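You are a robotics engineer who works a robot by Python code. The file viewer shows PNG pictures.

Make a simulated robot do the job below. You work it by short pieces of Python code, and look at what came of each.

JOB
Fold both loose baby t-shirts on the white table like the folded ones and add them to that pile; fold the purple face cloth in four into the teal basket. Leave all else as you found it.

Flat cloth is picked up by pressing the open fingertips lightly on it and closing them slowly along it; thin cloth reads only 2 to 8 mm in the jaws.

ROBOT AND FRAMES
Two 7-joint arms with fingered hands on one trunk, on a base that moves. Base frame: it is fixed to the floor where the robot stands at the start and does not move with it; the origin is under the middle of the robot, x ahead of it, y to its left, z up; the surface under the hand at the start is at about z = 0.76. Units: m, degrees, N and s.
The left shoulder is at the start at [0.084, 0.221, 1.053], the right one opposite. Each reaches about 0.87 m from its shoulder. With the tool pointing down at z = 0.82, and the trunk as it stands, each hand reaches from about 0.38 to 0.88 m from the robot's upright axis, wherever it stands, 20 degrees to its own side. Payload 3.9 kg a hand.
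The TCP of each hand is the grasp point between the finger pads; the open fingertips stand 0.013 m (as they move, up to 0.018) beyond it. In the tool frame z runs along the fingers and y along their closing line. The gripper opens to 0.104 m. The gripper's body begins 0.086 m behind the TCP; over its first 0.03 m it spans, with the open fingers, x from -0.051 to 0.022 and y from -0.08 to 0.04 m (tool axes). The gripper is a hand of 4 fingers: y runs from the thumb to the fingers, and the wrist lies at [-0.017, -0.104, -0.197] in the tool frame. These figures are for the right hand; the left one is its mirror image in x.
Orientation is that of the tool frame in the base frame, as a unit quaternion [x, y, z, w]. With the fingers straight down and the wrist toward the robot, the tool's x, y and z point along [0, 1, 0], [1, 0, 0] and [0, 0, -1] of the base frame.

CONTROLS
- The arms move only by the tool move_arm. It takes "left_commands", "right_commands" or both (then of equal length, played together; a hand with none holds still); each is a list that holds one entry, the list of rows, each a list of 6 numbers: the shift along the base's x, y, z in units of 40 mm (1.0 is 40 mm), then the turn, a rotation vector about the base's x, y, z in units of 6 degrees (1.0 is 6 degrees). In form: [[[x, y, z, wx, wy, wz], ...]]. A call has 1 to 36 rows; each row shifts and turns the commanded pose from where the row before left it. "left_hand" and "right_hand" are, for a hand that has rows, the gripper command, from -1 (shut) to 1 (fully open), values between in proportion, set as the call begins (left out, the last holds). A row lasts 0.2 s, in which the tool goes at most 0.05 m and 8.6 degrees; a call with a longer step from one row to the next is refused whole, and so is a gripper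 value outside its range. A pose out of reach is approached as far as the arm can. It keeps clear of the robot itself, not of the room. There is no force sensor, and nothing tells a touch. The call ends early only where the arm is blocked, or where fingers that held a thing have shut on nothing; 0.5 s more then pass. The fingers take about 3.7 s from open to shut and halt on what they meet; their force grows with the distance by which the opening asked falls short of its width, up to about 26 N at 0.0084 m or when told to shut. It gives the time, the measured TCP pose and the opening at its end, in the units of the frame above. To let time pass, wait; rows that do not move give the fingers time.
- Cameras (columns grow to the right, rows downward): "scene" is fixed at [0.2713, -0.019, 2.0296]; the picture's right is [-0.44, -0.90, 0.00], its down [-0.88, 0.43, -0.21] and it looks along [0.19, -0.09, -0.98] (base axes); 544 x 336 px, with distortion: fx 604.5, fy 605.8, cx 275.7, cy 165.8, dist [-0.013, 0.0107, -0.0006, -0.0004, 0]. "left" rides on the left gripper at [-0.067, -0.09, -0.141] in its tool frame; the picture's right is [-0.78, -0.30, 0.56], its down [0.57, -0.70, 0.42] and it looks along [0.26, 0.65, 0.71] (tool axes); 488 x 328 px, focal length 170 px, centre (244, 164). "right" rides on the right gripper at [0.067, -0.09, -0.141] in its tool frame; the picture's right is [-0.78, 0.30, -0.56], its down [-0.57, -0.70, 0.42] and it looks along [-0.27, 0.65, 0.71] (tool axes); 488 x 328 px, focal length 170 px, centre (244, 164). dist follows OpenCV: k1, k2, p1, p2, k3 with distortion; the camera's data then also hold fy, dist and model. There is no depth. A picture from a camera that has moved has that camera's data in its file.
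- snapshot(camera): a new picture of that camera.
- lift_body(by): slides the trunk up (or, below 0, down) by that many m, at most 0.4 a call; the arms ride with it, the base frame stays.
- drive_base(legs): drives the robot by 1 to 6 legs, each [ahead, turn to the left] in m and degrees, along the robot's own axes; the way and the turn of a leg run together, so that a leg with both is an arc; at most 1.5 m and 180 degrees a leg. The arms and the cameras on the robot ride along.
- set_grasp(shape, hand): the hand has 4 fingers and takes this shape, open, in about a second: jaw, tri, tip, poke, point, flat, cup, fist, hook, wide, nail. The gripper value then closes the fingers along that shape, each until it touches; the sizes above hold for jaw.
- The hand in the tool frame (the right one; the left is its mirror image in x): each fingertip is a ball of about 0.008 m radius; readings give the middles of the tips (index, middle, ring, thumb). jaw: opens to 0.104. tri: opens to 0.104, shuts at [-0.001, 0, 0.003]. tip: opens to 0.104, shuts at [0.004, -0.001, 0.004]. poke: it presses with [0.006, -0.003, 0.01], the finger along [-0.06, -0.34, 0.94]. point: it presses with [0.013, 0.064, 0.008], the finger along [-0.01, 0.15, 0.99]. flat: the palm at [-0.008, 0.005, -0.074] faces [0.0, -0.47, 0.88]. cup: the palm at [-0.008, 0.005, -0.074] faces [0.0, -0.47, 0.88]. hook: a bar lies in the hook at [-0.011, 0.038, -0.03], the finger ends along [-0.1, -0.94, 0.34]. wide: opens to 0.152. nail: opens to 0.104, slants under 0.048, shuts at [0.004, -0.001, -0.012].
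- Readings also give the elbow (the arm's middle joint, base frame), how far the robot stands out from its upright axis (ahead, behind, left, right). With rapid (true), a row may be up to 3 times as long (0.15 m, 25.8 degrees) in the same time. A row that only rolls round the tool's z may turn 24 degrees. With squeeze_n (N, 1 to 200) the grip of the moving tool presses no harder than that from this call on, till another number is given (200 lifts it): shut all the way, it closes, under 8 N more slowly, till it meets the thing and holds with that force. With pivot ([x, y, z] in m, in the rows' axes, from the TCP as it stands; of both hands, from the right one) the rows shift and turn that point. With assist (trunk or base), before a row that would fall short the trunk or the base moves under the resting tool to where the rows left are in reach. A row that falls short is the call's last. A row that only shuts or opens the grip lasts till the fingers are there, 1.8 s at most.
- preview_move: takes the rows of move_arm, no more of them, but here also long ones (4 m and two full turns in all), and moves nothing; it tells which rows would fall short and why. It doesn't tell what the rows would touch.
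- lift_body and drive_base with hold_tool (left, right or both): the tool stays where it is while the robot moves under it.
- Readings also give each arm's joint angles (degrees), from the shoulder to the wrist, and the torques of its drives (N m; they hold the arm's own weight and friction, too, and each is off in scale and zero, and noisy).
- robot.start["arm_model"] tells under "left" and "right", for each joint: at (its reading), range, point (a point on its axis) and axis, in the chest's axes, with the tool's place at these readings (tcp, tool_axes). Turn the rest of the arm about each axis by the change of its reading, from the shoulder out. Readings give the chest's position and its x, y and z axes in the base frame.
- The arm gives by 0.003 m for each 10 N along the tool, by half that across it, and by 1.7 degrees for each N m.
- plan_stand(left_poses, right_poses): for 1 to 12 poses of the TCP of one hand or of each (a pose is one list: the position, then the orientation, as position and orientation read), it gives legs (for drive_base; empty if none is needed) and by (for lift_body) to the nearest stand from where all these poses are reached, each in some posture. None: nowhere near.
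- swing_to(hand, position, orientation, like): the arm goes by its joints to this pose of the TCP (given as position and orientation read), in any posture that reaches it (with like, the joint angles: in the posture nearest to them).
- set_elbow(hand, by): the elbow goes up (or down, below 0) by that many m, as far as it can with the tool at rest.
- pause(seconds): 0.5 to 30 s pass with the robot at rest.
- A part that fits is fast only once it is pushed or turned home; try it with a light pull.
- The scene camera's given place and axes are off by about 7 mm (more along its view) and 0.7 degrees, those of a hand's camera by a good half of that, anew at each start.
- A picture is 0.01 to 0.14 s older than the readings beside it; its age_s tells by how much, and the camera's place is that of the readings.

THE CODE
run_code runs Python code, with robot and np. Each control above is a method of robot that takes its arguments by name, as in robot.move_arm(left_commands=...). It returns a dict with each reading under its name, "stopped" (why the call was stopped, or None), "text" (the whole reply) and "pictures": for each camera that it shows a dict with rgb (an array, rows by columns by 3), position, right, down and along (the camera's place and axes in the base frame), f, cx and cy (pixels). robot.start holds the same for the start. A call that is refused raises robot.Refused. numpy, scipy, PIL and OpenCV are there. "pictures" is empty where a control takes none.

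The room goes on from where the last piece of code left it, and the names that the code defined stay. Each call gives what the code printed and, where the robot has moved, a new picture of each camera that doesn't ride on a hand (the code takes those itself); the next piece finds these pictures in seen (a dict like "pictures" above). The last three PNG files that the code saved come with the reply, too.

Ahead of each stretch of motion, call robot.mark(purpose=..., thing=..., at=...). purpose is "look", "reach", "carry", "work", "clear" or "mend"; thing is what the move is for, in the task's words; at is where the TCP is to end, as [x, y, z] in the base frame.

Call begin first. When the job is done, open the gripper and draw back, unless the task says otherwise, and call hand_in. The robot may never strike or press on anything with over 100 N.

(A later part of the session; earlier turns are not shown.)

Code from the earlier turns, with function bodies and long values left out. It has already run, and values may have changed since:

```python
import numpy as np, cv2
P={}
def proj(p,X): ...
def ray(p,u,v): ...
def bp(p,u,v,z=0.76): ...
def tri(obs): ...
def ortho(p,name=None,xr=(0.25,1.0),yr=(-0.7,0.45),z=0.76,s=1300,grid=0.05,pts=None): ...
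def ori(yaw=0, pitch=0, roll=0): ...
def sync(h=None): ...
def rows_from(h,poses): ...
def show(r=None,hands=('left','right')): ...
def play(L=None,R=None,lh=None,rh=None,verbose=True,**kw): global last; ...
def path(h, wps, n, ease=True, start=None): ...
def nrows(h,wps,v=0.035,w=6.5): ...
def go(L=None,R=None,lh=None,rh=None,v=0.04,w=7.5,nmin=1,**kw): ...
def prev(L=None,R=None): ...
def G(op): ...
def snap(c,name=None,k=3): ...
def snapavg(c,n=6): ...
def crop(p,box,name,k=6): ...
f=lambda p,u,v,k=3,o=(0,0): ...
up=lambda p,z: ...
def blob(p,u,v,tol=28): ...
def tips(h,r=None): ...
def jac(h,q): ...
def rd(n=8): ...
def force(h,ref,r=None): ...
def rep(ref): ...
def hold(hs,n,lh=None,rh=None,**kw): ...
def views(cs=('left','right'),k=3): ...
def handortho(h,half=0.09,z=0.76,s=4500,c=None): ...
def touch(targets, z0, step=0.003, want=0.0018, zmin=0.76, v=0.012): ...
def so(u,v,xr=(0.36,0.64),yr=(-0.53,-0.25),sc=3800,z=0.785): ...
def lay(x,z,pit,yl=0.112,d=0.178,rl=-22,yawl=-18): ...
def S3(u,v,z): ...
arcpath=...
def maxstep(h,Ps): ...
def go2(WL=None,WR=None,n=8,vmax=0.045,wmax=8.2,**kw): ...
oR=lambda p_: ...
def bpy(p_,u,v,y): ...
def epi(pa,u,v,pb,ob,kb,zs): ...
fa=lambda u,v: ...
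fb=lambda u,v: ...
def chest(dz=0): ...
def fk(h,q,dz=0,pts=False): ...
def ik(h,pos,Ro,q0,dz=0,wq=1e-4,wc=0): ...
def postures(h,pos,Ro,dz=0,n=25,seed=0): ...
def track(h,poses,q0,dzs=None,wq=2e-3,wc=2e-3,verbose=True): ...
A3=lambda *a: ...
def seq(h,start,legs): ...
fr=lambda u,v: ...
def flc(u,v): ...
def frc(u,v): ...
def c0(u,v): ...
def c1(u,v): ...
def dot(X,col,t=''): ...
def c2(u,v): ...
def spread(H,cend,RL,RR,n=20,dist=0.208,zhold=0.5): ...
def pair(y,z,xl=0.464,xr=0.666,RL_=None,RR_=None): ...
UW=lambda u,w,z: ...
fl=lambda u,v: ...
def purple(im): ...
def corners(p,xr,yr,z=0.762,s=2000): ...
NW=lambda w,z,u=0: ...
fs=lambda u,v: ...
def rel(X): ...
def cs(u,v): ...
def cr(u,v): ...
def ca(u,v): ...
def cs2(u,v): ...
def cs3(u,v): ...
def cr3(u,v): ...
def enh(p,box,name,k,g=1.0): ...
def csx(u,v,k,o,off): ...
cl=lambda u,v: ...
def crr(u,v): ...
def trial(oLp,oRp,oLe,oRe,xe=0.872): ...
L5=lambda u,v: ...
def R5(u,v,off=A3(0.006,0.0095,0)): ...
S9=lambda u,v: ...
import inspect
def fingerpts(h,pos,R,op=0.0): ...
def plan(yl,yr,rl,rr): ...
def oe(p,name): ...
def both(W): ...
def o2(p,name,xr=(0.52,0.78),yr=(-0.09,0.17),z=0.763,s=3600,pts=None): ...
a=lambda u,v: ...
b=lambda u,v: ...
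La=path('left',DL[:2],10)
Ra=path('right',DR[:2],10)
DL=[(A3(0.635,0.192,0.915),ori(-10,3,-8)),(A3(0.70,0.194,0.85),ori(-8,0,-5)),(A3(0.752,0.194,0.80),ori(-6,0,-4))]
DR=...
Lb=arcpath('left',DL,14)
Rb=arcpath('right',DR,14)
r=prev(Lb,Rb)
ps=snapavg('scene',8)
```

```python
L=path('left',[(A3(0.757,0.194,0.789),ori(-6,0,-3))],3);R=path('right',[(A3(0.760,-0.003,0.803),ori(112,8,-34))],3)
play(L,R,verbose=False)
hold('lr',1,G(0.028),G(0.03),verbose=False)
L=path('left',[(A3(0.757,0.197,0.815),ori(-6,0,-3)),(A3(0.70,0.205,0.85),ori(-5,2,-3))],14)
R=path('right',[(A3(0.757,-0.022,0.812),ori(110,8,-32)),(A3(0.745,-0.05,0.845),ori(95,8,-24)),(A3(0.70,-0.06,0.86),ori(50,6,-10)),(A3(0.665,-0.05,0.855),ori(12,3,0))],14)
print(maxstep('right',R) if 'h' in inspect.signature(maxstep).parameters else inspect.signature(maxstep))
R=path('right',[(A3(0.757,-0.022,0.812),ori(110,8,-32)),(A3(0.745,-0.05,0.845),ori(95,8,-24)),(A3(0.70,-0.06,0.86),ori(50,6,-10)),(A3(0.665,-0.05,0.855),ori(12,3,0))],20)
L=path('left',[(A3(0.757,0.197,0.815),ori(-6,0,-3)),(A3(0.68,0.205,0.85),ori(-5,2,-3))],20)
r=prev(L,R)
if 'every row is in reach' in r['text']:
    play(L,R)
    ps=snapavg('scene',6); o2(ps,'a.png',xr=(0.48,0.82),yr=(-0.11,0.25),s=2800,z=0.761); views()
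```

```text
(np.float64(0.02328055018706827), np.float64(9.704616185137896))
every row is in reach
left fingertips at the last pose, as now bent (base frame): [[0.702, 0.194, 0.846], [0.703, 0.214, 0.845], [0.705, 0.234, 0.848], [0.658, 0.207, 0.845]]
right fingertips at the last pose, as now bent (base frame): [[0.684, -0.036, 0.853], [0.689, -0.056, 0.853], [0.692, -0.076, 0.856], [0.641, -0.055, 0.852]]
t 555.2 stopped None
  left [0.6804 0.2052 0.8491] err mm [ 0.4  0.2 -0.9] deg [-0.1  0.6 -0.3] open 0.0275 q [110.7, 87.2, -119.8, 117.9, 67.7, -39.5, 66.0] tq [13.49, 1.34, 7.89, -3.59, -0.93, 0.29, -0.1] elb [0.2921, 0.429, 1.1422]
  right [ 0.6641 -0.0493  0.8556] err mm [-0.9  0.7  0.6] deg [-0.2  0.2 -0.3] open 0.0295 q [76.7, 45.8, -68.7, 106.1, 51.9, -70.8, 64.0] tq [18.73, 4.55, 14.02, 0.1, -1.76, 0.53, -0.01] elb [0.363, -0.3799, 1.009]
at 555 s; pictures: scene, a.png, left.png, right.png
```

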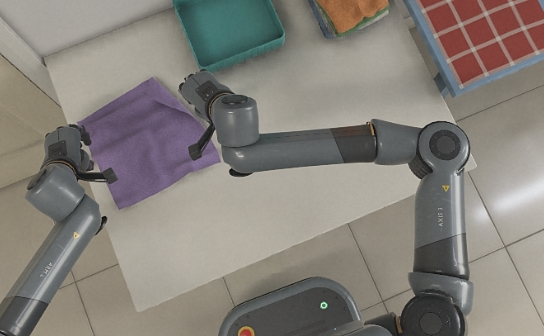

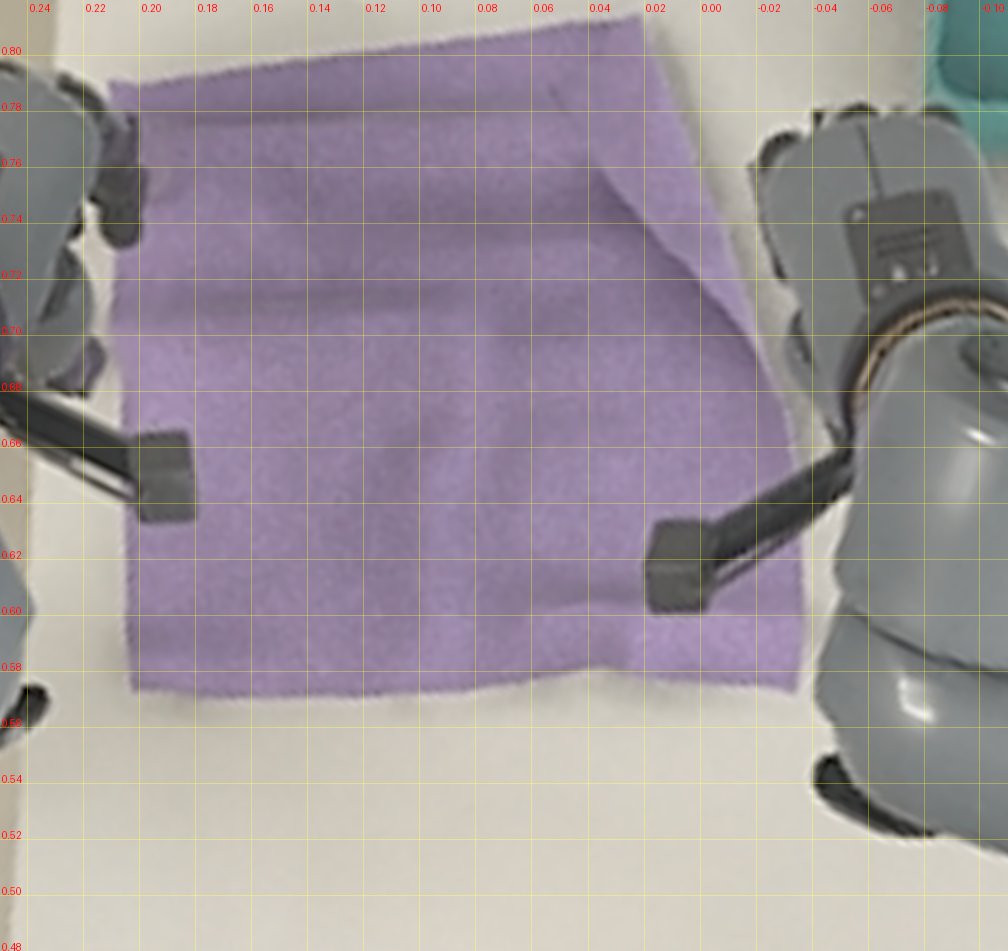

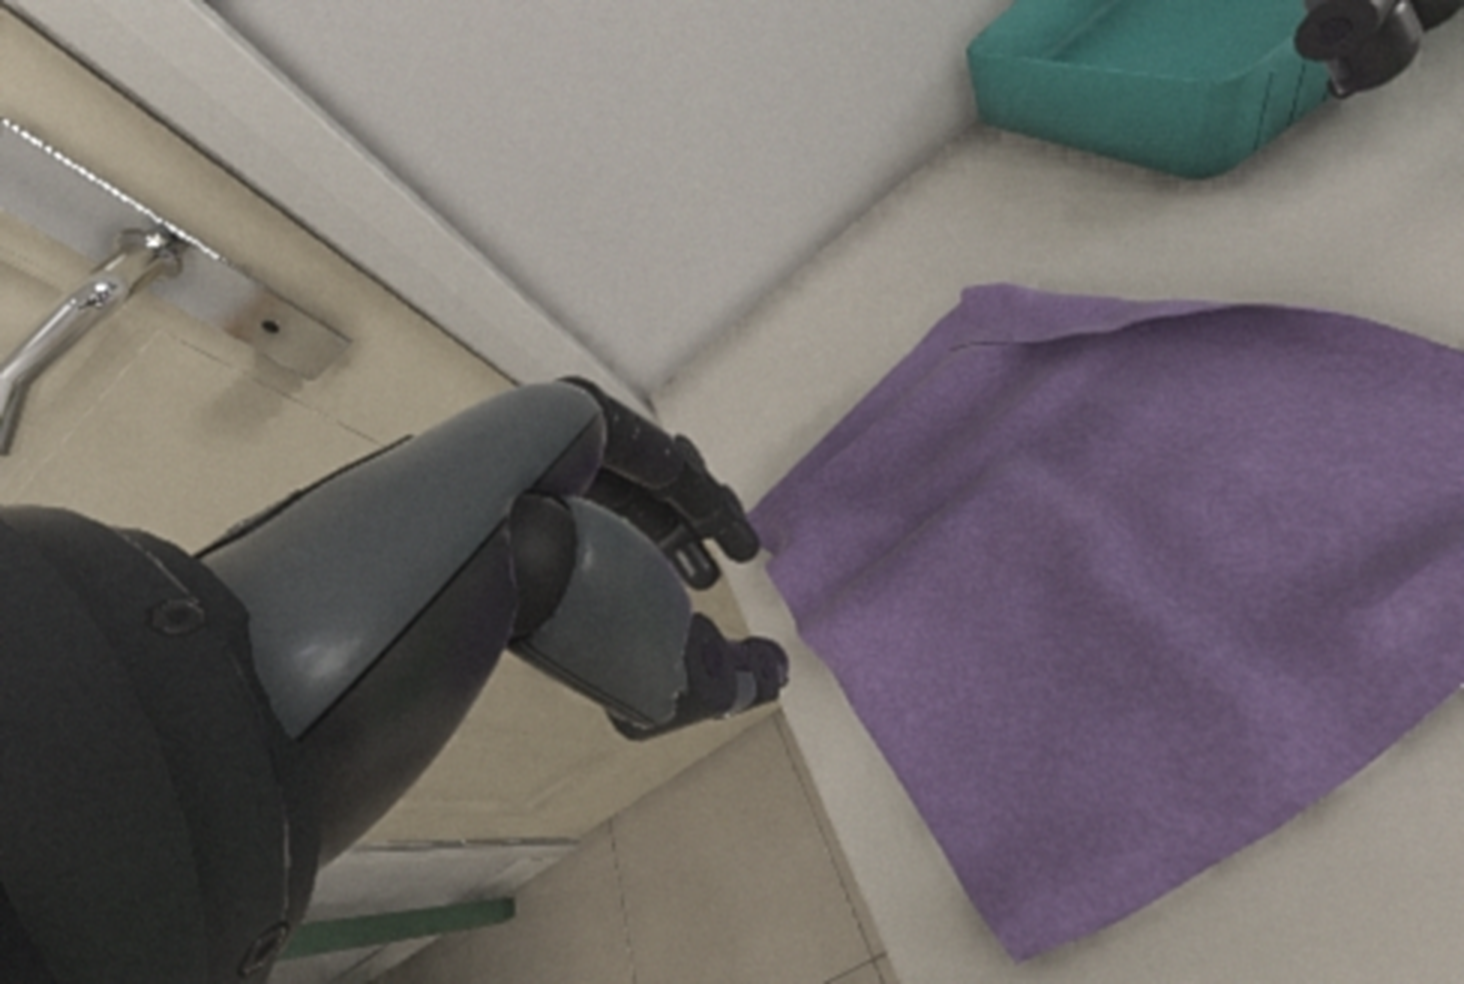

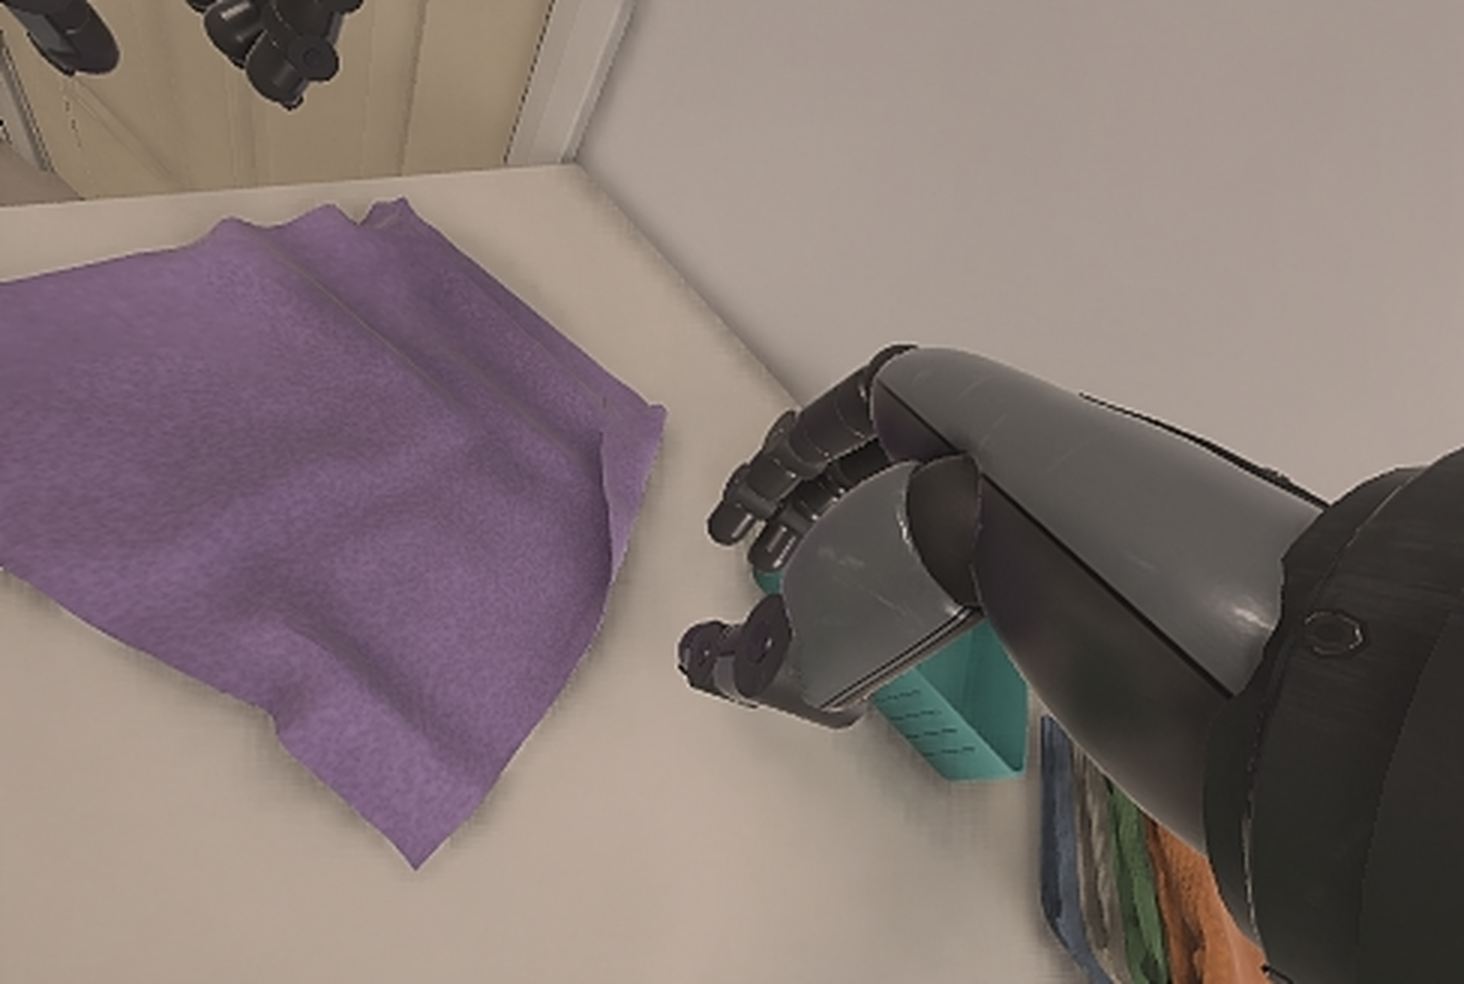

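```python
pl=snapavg('left',8); pr=snapavg('right',8)
o2(pl,'a.png',xr=(0.52,0.84),yr=(-0.08,0.24),s=3000,z=0.761)
o2(pr,'b.png',xr=(0.52,0.84),yr=(-0.08,0.24),s=3000,z=0.761)
enh(pl,(290,190,488,328),'c.png',6,1.0)
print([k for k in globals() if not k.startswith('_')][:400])
```

```text
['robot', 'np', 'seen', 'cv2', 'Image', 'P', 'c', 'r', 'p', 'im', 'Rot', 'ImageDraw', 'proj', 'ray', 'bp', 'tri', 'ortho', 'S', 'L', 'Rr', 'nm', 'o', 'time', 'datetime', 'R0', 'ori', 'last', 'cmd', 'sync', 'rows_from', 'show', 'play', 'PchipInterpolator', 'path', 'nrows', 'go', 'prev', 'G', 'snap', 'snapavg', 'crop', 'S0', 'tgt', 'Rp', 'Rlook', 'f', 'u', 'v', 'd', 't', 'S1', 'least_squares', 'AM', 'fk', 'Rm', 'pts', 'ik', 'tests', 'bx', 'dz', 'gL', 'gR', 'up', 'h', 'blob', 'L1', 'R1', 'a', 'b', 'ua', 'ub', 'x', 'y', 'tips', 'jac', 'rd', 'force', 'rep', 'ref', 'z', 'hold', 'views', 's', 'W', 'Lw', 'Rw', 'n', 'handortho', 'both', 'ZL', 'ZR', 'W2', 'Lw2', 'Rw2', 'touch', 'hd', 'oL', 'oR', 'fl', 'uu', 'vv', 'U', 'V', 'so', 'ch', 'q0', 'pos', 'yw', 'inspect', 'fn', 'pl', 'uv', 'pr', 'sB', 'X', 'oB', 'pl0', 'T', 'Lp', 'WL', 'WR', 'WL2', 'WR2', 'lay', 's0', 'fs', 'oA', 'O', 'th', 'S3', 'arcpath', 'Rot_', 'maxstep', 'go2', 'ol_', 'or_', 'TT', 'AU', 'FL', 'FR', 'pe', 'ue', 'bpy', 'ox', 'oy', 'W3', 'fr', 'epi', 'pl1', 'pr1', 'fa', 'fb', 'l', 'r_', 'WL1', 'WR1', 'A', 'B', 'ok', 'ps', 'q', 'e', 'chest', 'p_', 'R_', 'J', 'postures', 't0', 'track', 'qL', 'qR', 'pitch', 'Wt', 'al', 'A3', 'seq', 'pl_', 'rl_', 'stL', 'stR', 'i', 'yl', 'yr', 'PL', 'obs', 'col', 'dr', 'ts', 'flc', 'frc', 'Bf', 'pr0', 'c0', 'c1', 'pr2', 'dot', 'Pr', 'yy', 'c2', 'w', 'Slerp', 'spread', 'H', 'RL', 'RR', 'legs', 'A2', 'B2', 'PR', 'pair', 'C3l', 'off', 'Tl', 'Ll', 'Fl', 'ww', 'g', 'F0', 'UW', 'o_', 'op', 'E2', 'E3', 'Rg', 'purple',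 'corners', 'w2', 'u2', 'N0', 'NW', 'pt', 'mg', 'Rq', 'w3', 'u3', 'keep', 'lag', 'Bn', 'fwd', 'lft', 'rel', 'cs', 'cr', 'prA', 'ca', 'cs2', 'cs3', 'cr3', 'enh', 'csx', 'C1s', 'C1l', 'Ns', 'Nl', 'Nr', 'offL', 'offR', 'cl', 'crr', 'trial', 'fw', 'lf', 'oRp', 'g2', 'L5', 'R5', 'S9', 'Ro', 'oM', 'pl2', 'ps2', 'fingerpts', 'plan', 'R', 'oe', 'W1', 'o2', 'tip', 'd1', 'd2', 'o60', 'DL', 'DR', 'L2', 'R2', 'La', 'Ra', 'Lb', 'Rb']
at 555 s; pictures: a.png, b.png, c.png
```

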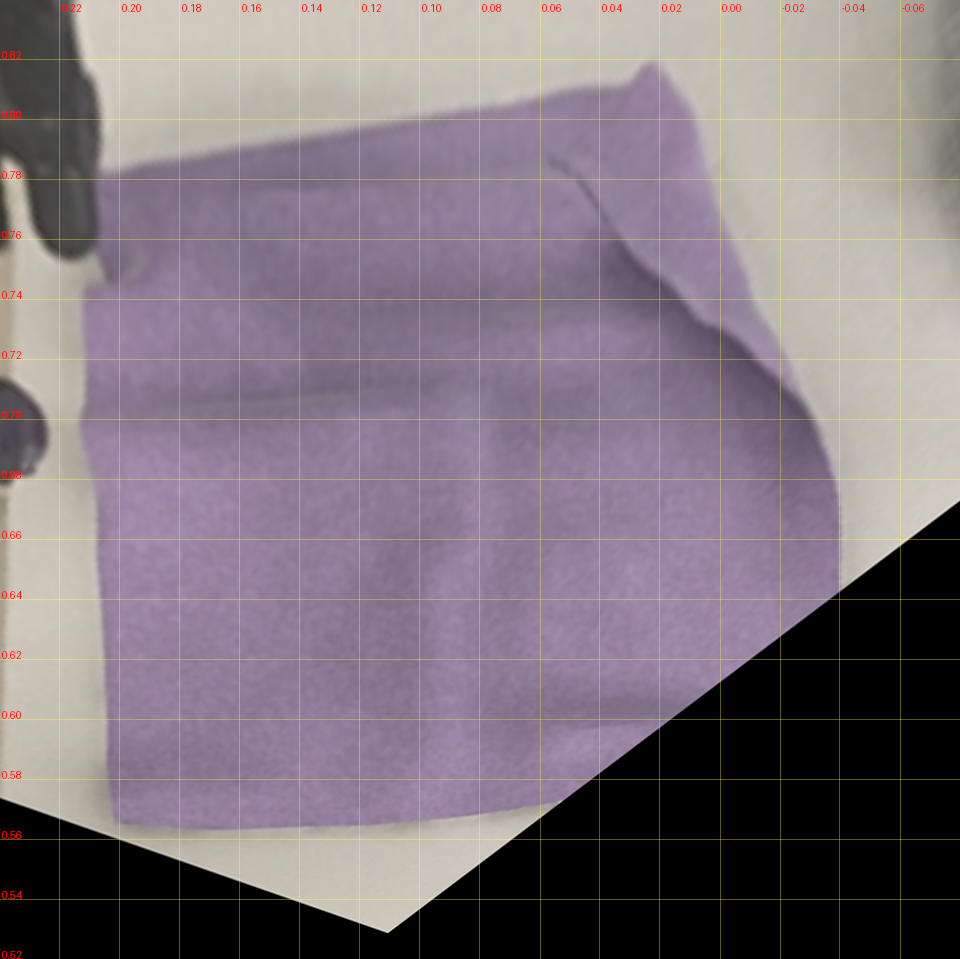

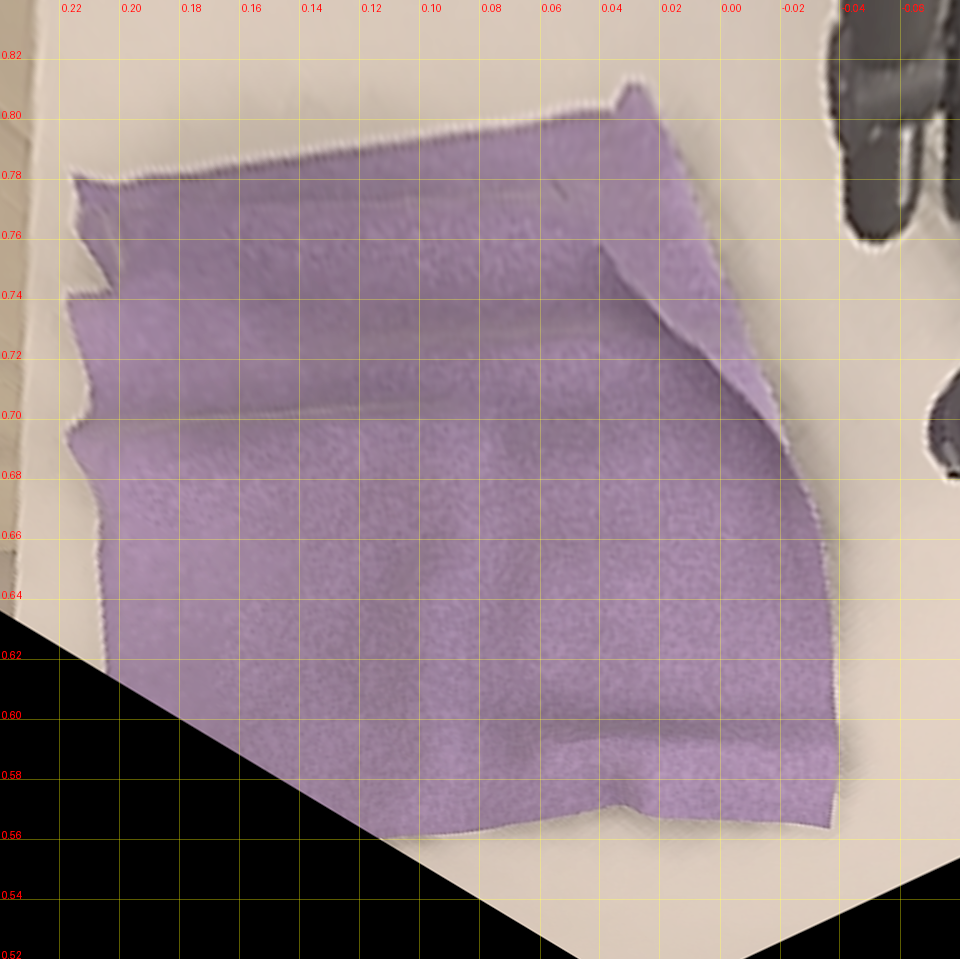

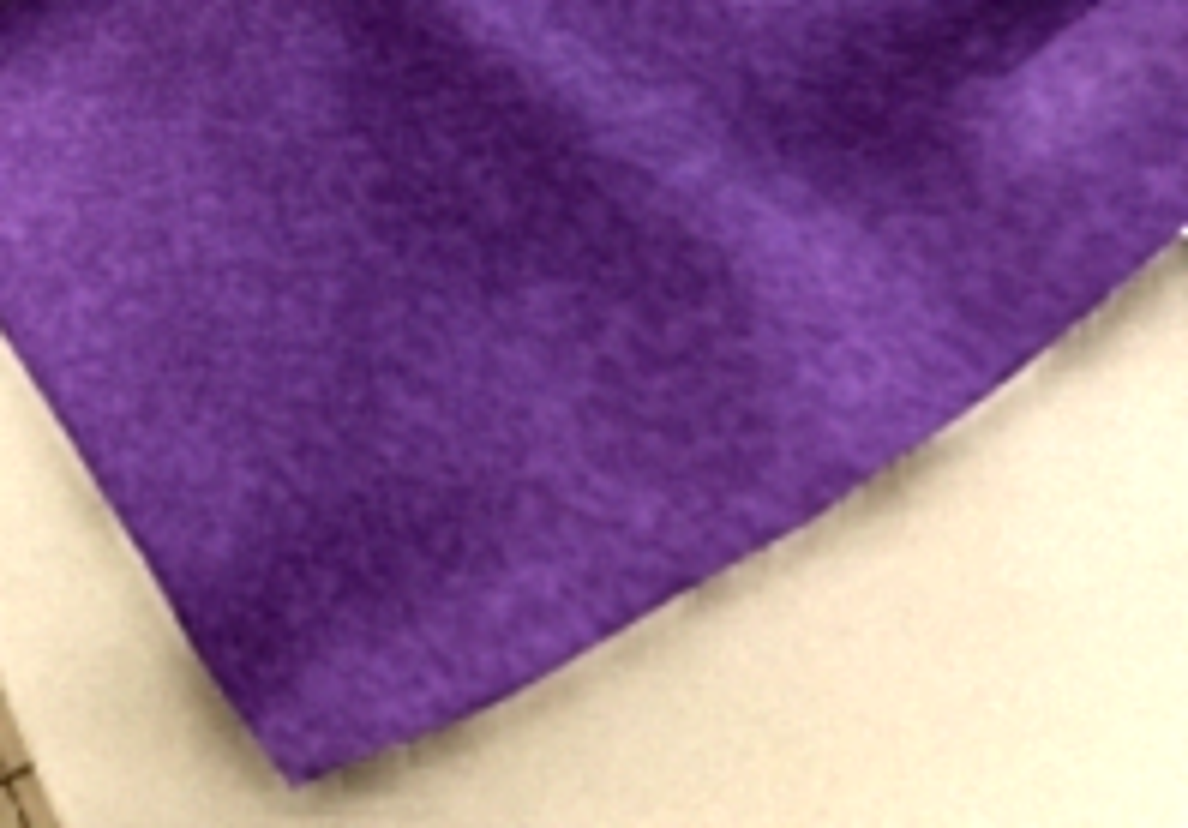

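```python
p0=robot.start['pictures']['scene']
ortho(p0,'a.png',xr=(0.33,0.85),yr=(-0.55,0.25),z=0.76,s=1800)
```

```text
at 555 s; pictures: a.png
```

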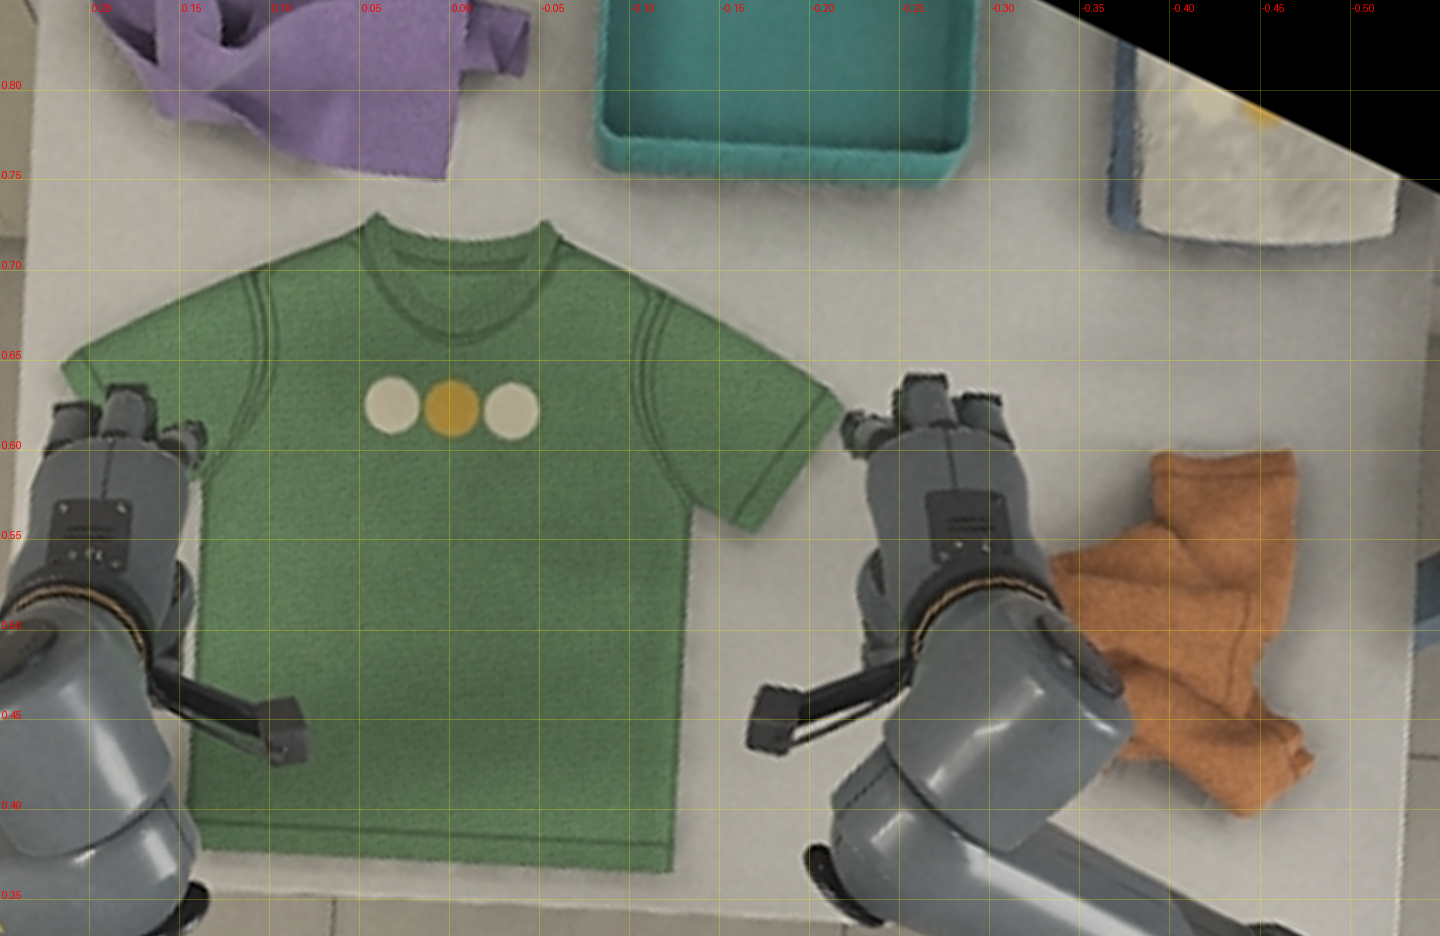

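```python
for k,v_ in list(globals().items()):
    if isinstance(v_,dict) and 'rgb' in v_:
        try:
            c_,A_=corners(v_,(0.33,0.95),(-0.5,0.26))
            print(k,v_['rgb'].shape,round(A_,4),len(c_), c_.tolist() if A_>0.025 else '')
        except Exception as e: pass
for k in ('cs','cr','ca','cs2','cs3','cr3','csx','cl','crr','c0','c1','c2'):
    v_=globals()[k]
    if not isinstance(v_,dict): print(k,np.round(v_,3).tolist() if isinstance(v_,np.ndarray) else str(v_)[:300])
```

```text
S0 (336, 544, 3) 0.0191 20 
S1 (336, 544, 3) 0.019 22 
L1 (328, 488, 3) 0.0228 22 
R1 (328, 488, 3) 0.0204 14 
s (336, 544, 3) 0.019 21 
_ (328, 488, 3) 0.0243 31 
pl (328, 488, 3) 0.05 15 [[0.817, 0.0215], [0.8095, 0.035], [0.781, 0.2065], [0.756, 0.208], [0.747, 0.204], [0.7405, 0.212], [0.695, 0.213], [0.6725, 0.207], [0.566, 0.201], [0.5655, 0.113], [0.573, 0.0535], [0.6425, -0.0385], [0.6875, -0.036], [0.7365, -0.0105], [0.8005, 0.009]]
pr (328, 488, 3) 0.0491 18 [[0.8095, 0.0275], [0.8005, 0.037], [0.7765, 0.198], [0.779, 0.213], [0.76, 0.2115], [0.744, 0.2015], [0.738, 0.216], [0.701, 0.2085], [0.6915, 0.216], [0.668, 0.2045], [0.615, 0.2035], [0.561, 0.114], [0.572, 0.036], [0.5675, 0.0205], [0.5655, -0.0365], [0.593, -0.039], [0.6685, -0.032], [0.7875, 0.014]]
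pl0 (328, 488, 3) 0.0209 17 
pl1 (328, 488, 3) 0.0211 20 
pr1 (328, 488, 3) 0.0217 23 
ps (336, 544, 3) 0.0487 27 [[0.8135, 0.0225], [0.7895, 0.21], [0.783, 0.2105], [0.7755, 0.199], [0.756, 0.197], [0.7365, 0.199], [0.728, 0.209], [0.6665, 0.2065], [0.6655, 0.185], [0.641, 0.179], [0.633, 0.184], [0.6325, 0.1975], [0.637, 0.205], [0.574, 0.2015], [0.5725, 0.085], [0.582, 0.0355], [0.577, 0.016], [0.575, -0.0345], [0.6275, -0.035], [0.6115, -0.0085], [0.6015, -0.0005], [0.601, 0.016], [0.607, 0.021], [0.6325, 0.016], [0.635, -0.007], [0.655, -0.0345], [0.7435, -0.007]]
p_ (328, 488, 3) 0.0169 16 
pr0 (328, 488, 3) 0.0406 49 [[0.5065, -0.0465], [0.512, -0.0375], [0.5215, 0.0305], [0.5355, 0.0385], [0.5365, 0.0545], [0.55, 0.0435], [0.5645, 0.058], [0.557, 0.0935], [0.5535, 0.0925], [0.544, 0.111], [0.5445, 0.118], [0.5495, 0.1185], [0.549, 0.1125], [0.555, 0.109], [0.554, 0.0975], [0.5575, 0.101], [0.5625, 0.089], [0.5725, 0.1155], [0.573, 0.1315], [0.566, 0.141], [0.567, 0.1475], [0.563, 0.148], [0.5435, 0.26], [0.526, 0.26], [0.5255, 0.226], [0.5295, 0.219], [0.5245, 0.215], [0.529, 0.2045], [0.525, 0.204], [0.525, 0.176], [0.52, 0.1795], [0.5175, 0.1755], [0.5265, 0.157], [0.522, 0.118], [0.5175, 0.1155], [0.5175, 0.146], [0.513, 0.146], [0.5125, 0.166], [0.517, 0.1665], [0.511, 0.1765], [0.515, 0.1855], [0.511, 0.196], [0.515, 0.197], [0.5115, 0.2025], [0.5165, 0.26], [0.35, 0.26], [0.431, 0.035], [0.4635, -0.011], [0.4925, -0.042]]
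pr2 (328, 488, 3) 0.0339 27 [[0.76, 0.26], [0.611, 0.26], [0.566, 0.17], [0.4745, 0.029], [0.4755, 0.008], [0.4885, -0.02], [0.514, -0.0485], [0.5225, -0.048], [0.569, -0.0025], [0.569, 0.0215], [0.584, 0.0555], [0.625, 0.093], [0.6345, 0.095], [0.648, 0.1165], [0.6565, 0.12], [0.653, 0.1085], [0.6675, 0.105], [0.6755, 0.123], [0.6825, 0.126], [0.683, 0.1325], [0.6775, 0.136], [0.69, 0.1495], [0.688, 0.1525], [0.672, 0.1375], [0.68, 0.1585], [0.6915, 0.1655], [0.702, 0.1855]]
prA (328, 488, 3) 0.0195 22 
pl2 (328, 488, 3) 0.0257 37 [[0.748, -0.372], [0.7545, -0.366], [0.7565, -0.337], [0.765, -0.307], [0.7595, -0.2465], [0.7465, -0.204], [0.7365, -0.195], [0.735, -0.17], [0.7275, -0.169], [0.722, -0.174], [0.7005, -0.172], [0.697, -0.1675], [0.7045, -0.1675], [0.691, -0.148], [0.682, -0.147], [0.686, -0.1405], [0.68, -0.1385], [0.6805, -0.1345], [0.6765, -0.1385], [0.663, -0.1345], [0.658, -0.1415], [0.631, -0.1425], [0.63, -0.1655], [0.6355, -0.19], [0.632, -0.243], [0.6025, -0.279], [0.6005, -0.288], [0.642, -0.342], [0.694, -0.3895], [0.6875, -0.3555], [0.6975, -0.338], [0.71, -0.34], [0.719, -0.3335], [0.723, -0.3425], [0.725, -0.336], [0.7295, -0.3385], [0.7385, -0.364]]
ps2 (336, 544, 3) 0.0051 16 
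p0 (336, 544, 3) 0.0191 22 
cs <function cs at 0x7f949950a340>
cr <function cr at 0x7f94995080e0>
ca <function ca at 0x7f94994e7600>
cs2 <function cs2 at 0x7f94994e4c20>
cs3 <function cs3 at 0x7f94994afec0>
cr3 <function cr3 at 0x7f949946e7a0>
csx <function csx at 0x7f949946f1a0>
cl <function <lambda> at 0x7f949946c7c0>
crr <function crr at 0x7f949946c4a0>
c0 <function c0 at 0x7f949946f880>
c1 <function c1 at 0x7f94994af1a0>
c2 <function c2 at 0x7f949945f100>
at 555 s; pictures: none, as the robot has not moved
```

```python
enh(pr,(50,52,150,102),'a.png',12,1.0)
enh(pl,(235,150,305,250),'b.png',10,1.0)
b=lambda u,v:f(pr,u,v); a=lambda u,v:f(pl,u,v)
def bpy_(o,y):
    p,u,v=o; d=ray(p,u,v); return np.array(p['position'])+d*(y-p['position'][1])/d[1]
for uv_ in [(2,283),(100,262),(195,243),(232,219),(275,228),(330,205),(360,222),(378,201),(407,199)]:
    print(uv_,np.round(bpy_(b(*uv_),0.205),4),np.round(bp(*b(*uv_),0.761),4))
for n,o in dict(ap1=[a(798,632),b(232,219)],ap2=[a(766,570),b(330,205)],val=[a(772,552),b(360,222)],farR=[a(965,290),b(664,408)],tip=[a(950,350),b(600,392)]).items():
    X,e=tri(o); print(n,np.round(X,4),e)
```

```text
(2, 283) [0.6159 0.205  0.7604] [0.6157 0.2044 0.761 ]
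(100, 262) [0.642  0.205  0.7623] [0.6425 0.2062 0.761 ]
(195, 243) [0.6728 0.205  0.764 ] [0.6743 0.2077 0.761 ]
(232, 219) [0.6874 0.205  0.7734] [0.695  0.2168 0.761 ]
(275, 228) [0.7044 0.205  0.765 ] [0.7071 0.2087 0.761 ]
(330, 205) [0.73   0.205  0.7735] [0.74   0.2169 0.761 ]
(360, 222) [0.7465 0.205  0.76  ] [0.7457 0.2041 0.761 ]
(378, 201) [0.7557 0.205  0.7718] [0.7655 0.2151 0.761 ]
(407, 199) [0.7733 0.205  0.7703] [0.7824 0.2137 0.761 ]
ap1 [0.694  0.2116 0.7672] [array([0.8, 1.6]), array([ 2. , -0.7])]
ap2 [0.7356 0.2108 0.7677] [array([0.2, 0.4]), array([ 0.5, -0.2])]
val [0.7471 0.2045 0.7611] [array([0.3, 0.6]), array([ 0.6, -0.3])]
farR [0.8093 0.0273 0.7661] [array([0.6, 1. ]), array([ 0.8, -0.6])]
tip [0.7809 0.0595 0.7641] [array([0.7, 1.2]), array([ 1. , -0.8])]
at 555 s; pictures: a.png, b.png
```

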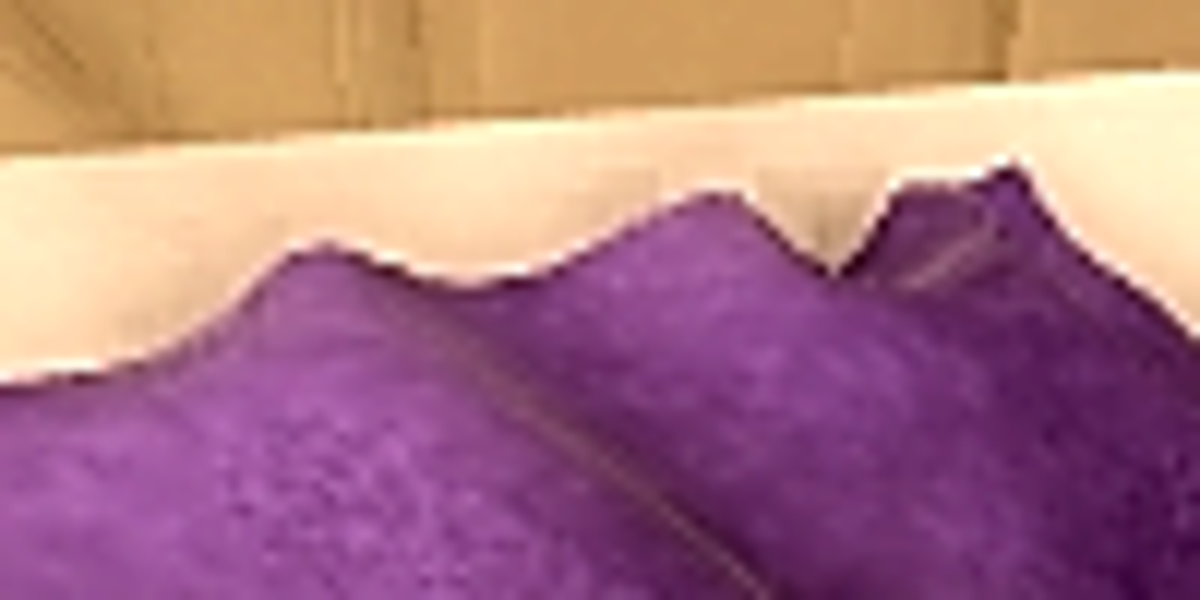

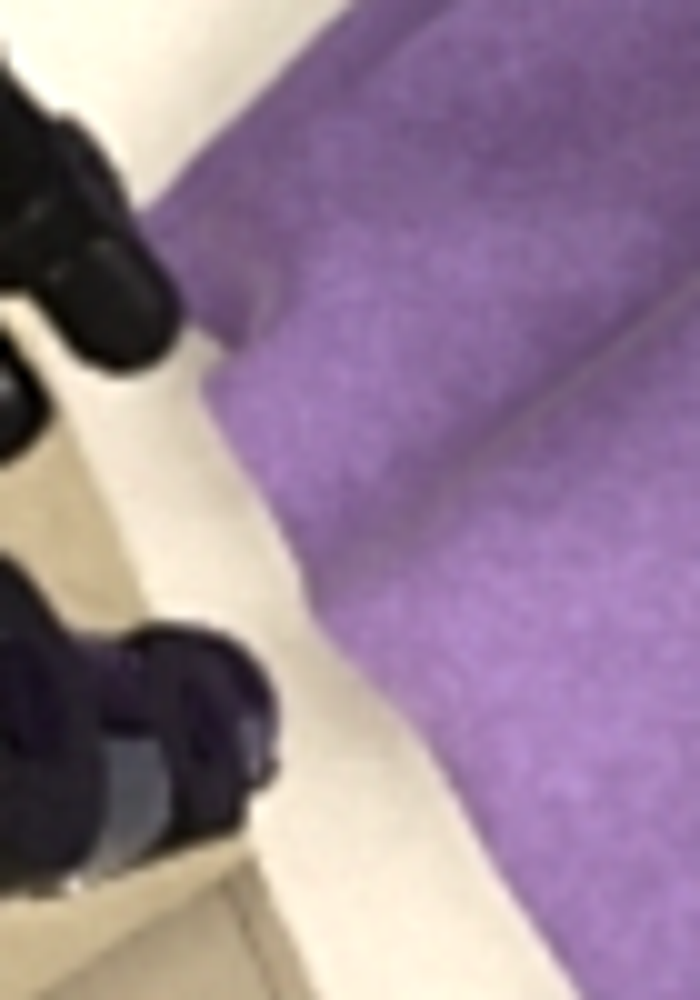

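```python
oL=ori(0,0,0)
L=path('left',[(A3(0.671,0.194,0.80),oL),(A3(0.669,0.192,0.7745),oL)],10)
oS=ori(8,24,0)
toff=oS.apply([0,-0.033,0.002])
def thumb(x,y,z): return (A3(x,y,z)-toff,oS)
R=path('right',[(A3(0.70,-0.01,0.83),ori(10,16,0)),thumb(0.69,0.018,0.776)],10)
r=prev(L,R)
if 'every row is in reach' in r['text']:
    robot.mark(purpose='mend',thing='purple face cloth',at=list(R[-1][0]))
    play(L,R,G(0.026),G(0.05))
    print(np.round(tips('right'),4)); print(np.round(tips('left'),4))
    views()
```

```text
every row is in reach
left fingertips at the last pose, as now bent (base frame): [[0.691, 0.183, 0.769], [0.691, 0.203, 0.769], [0.691, 0.223, 0.773], [0.646, 0.192, 0.771]]
right fingertips at the last pose, as now bent (base frame): [[0.738, 0.034, 0.797], [0.742, 0.015, 0.798], [0.743, -0.006, 0.8], [0.697, 0.02, 0.78]]
t 557.7 stopped None
  left [0.6704 0.192  0.7751] err mm [1.4 0.  0.6] deg [ 0.  -0.  -0.2] open 0.0263 q [103.1, 80.2, -122.2, 117.8, 51.3, -41.7, 85.2] tq [11.96, 1.75, 6.04, -2.35, -0.63, 0.19, -0.1] elb [0.324, 0.4141, 1.1239]
  right [0.7178 0.0225 0.7925] err mm [-1.2  0.4  1.3] deg [-0.3  0.2 -0.1] open 0.049 q [70.0, 30.6, -78.9, 92.1, 12.8, -61.3, 85.3] tq [18.12, 3.49, 13.61, 2.09, -1.84, 0.29, 0.05] elb [0.3771, -0.3221, 0.943]
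[[ 0.7473  0.0367  0.8019]
 [ 0.7501  0.0159  0.8024]
 [ 0.7533 -0.004   0.8048]
 [ 0.6882  0.0185  0.7764]]
[[0.6917 0.1825 0.7707]
 [0.6911 0.2027 0.7706]
 [0.6929 0.2221 0.7755]
 [0.6487 0.1922 0.7725]]
at 558 s; pictures: scene, left.png, right.png
```

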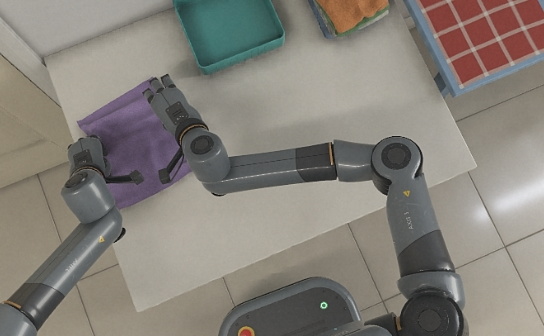

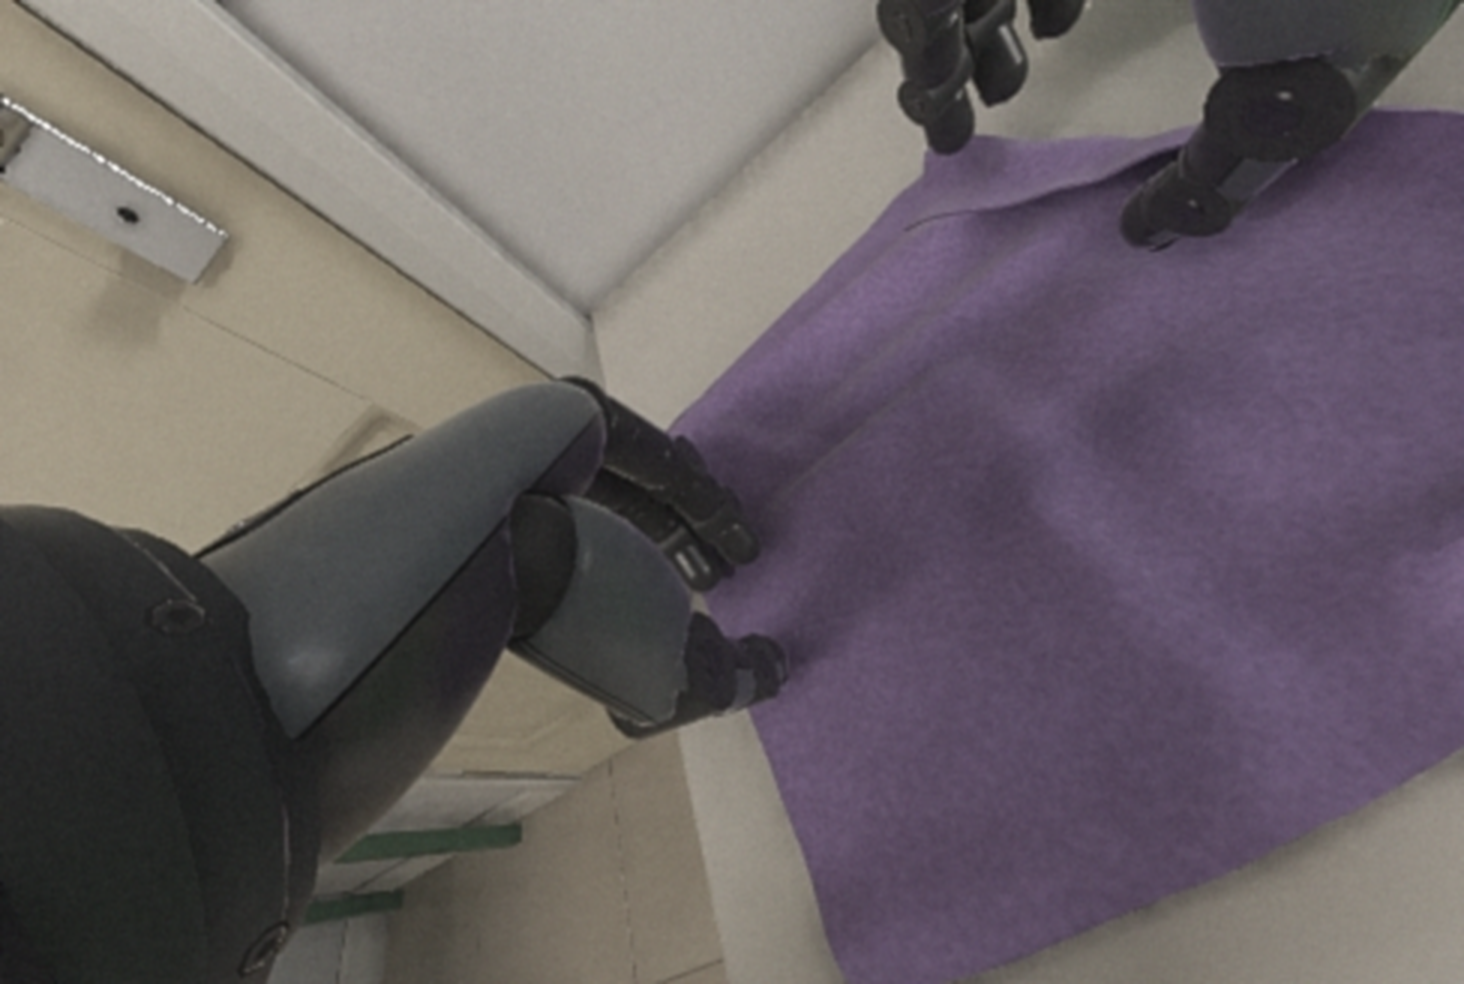

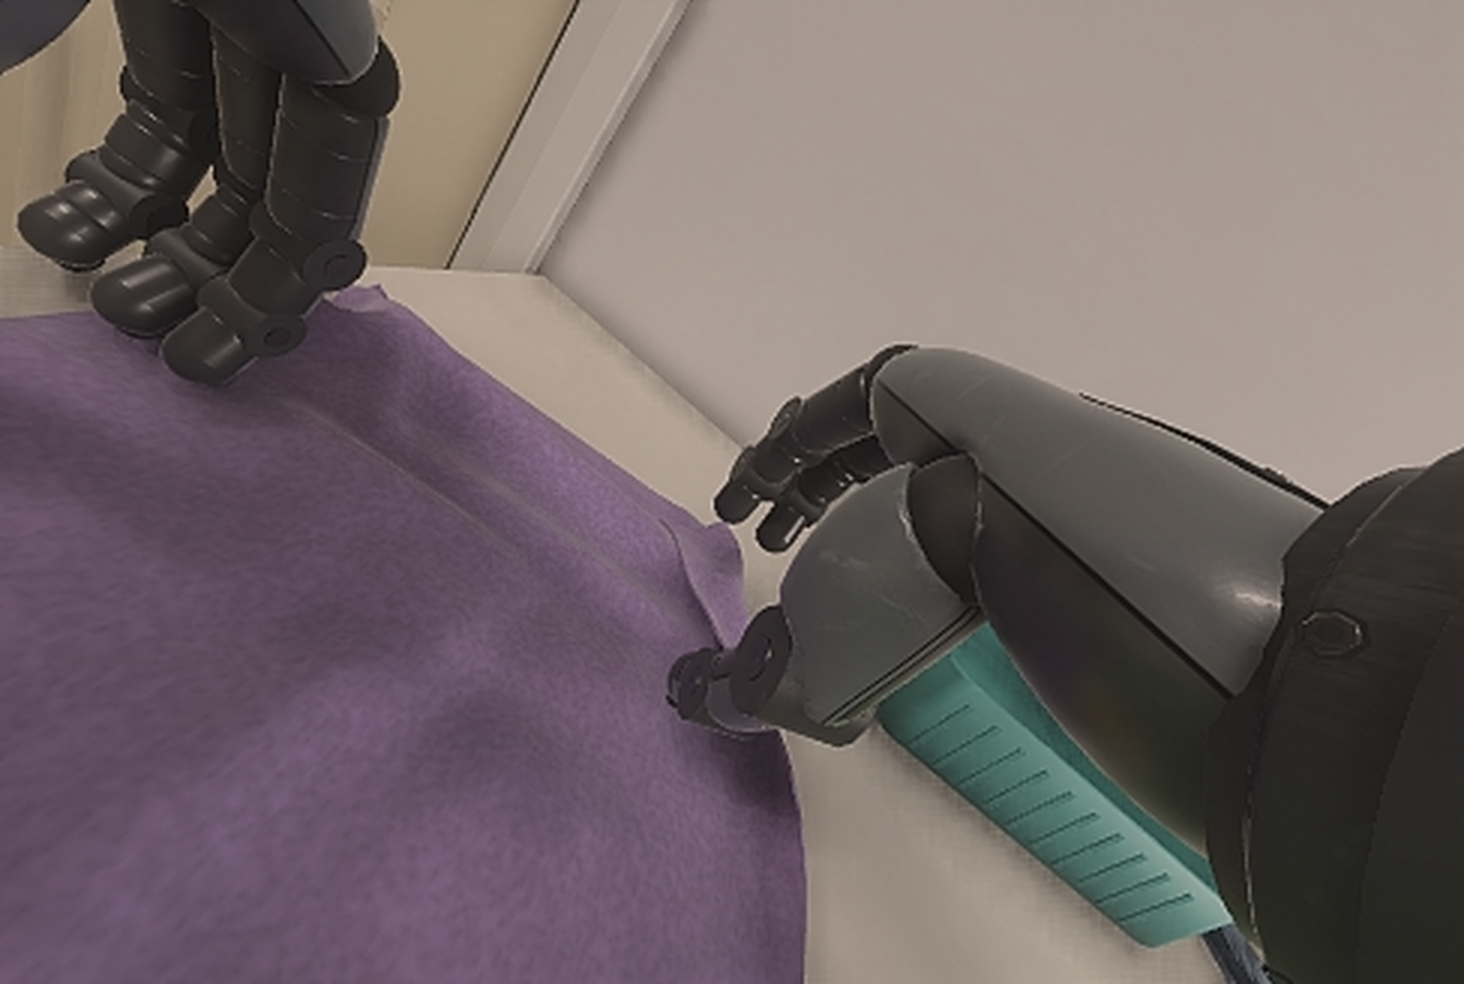

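```python
R=path('right',[thumb(0.708,0.004,0.7715),thumb(0.74,-0.002,0.7715),thumb(0.768,-0.010,0.7715)],11)
L=path('left',[(A3(0.668,0.192,0.7732),ori(0,2,0))],2); L=L+[L[-1]]*9
play(L,R)
views()
```

```text
t 560.4 stopped None
  left [0.6688 0.1924 0.7756] err mm [0.8 0.4 2.4] deg [ 0.3  0.4 -0.2] open 0.0259 q [102.0, 81.0, -122.0, 118.8, 47.1, -41.9, 87.6] tq [11.05, 1.53, 5.06, -1.82, -0.33, 0.16, -0.11] elb [0.3218, 0.418, 1.1209]
  right [ 0.7953 -0.0055  0.7877] err mm [-1.7  0.4  1. ] deg [-0.1  0.2 -0.1] open 0.049 q [72.5, 26.5, -78.6, 73.6, 17.6, -48.0, 79.7] tq [20.24, 4.36, 12.74, 1.62, -1.68, 0.21, 0.05] elb [0.386, -0.2992, 0.9499]
at 560 s; pictures: scene, left.png, right.png
```

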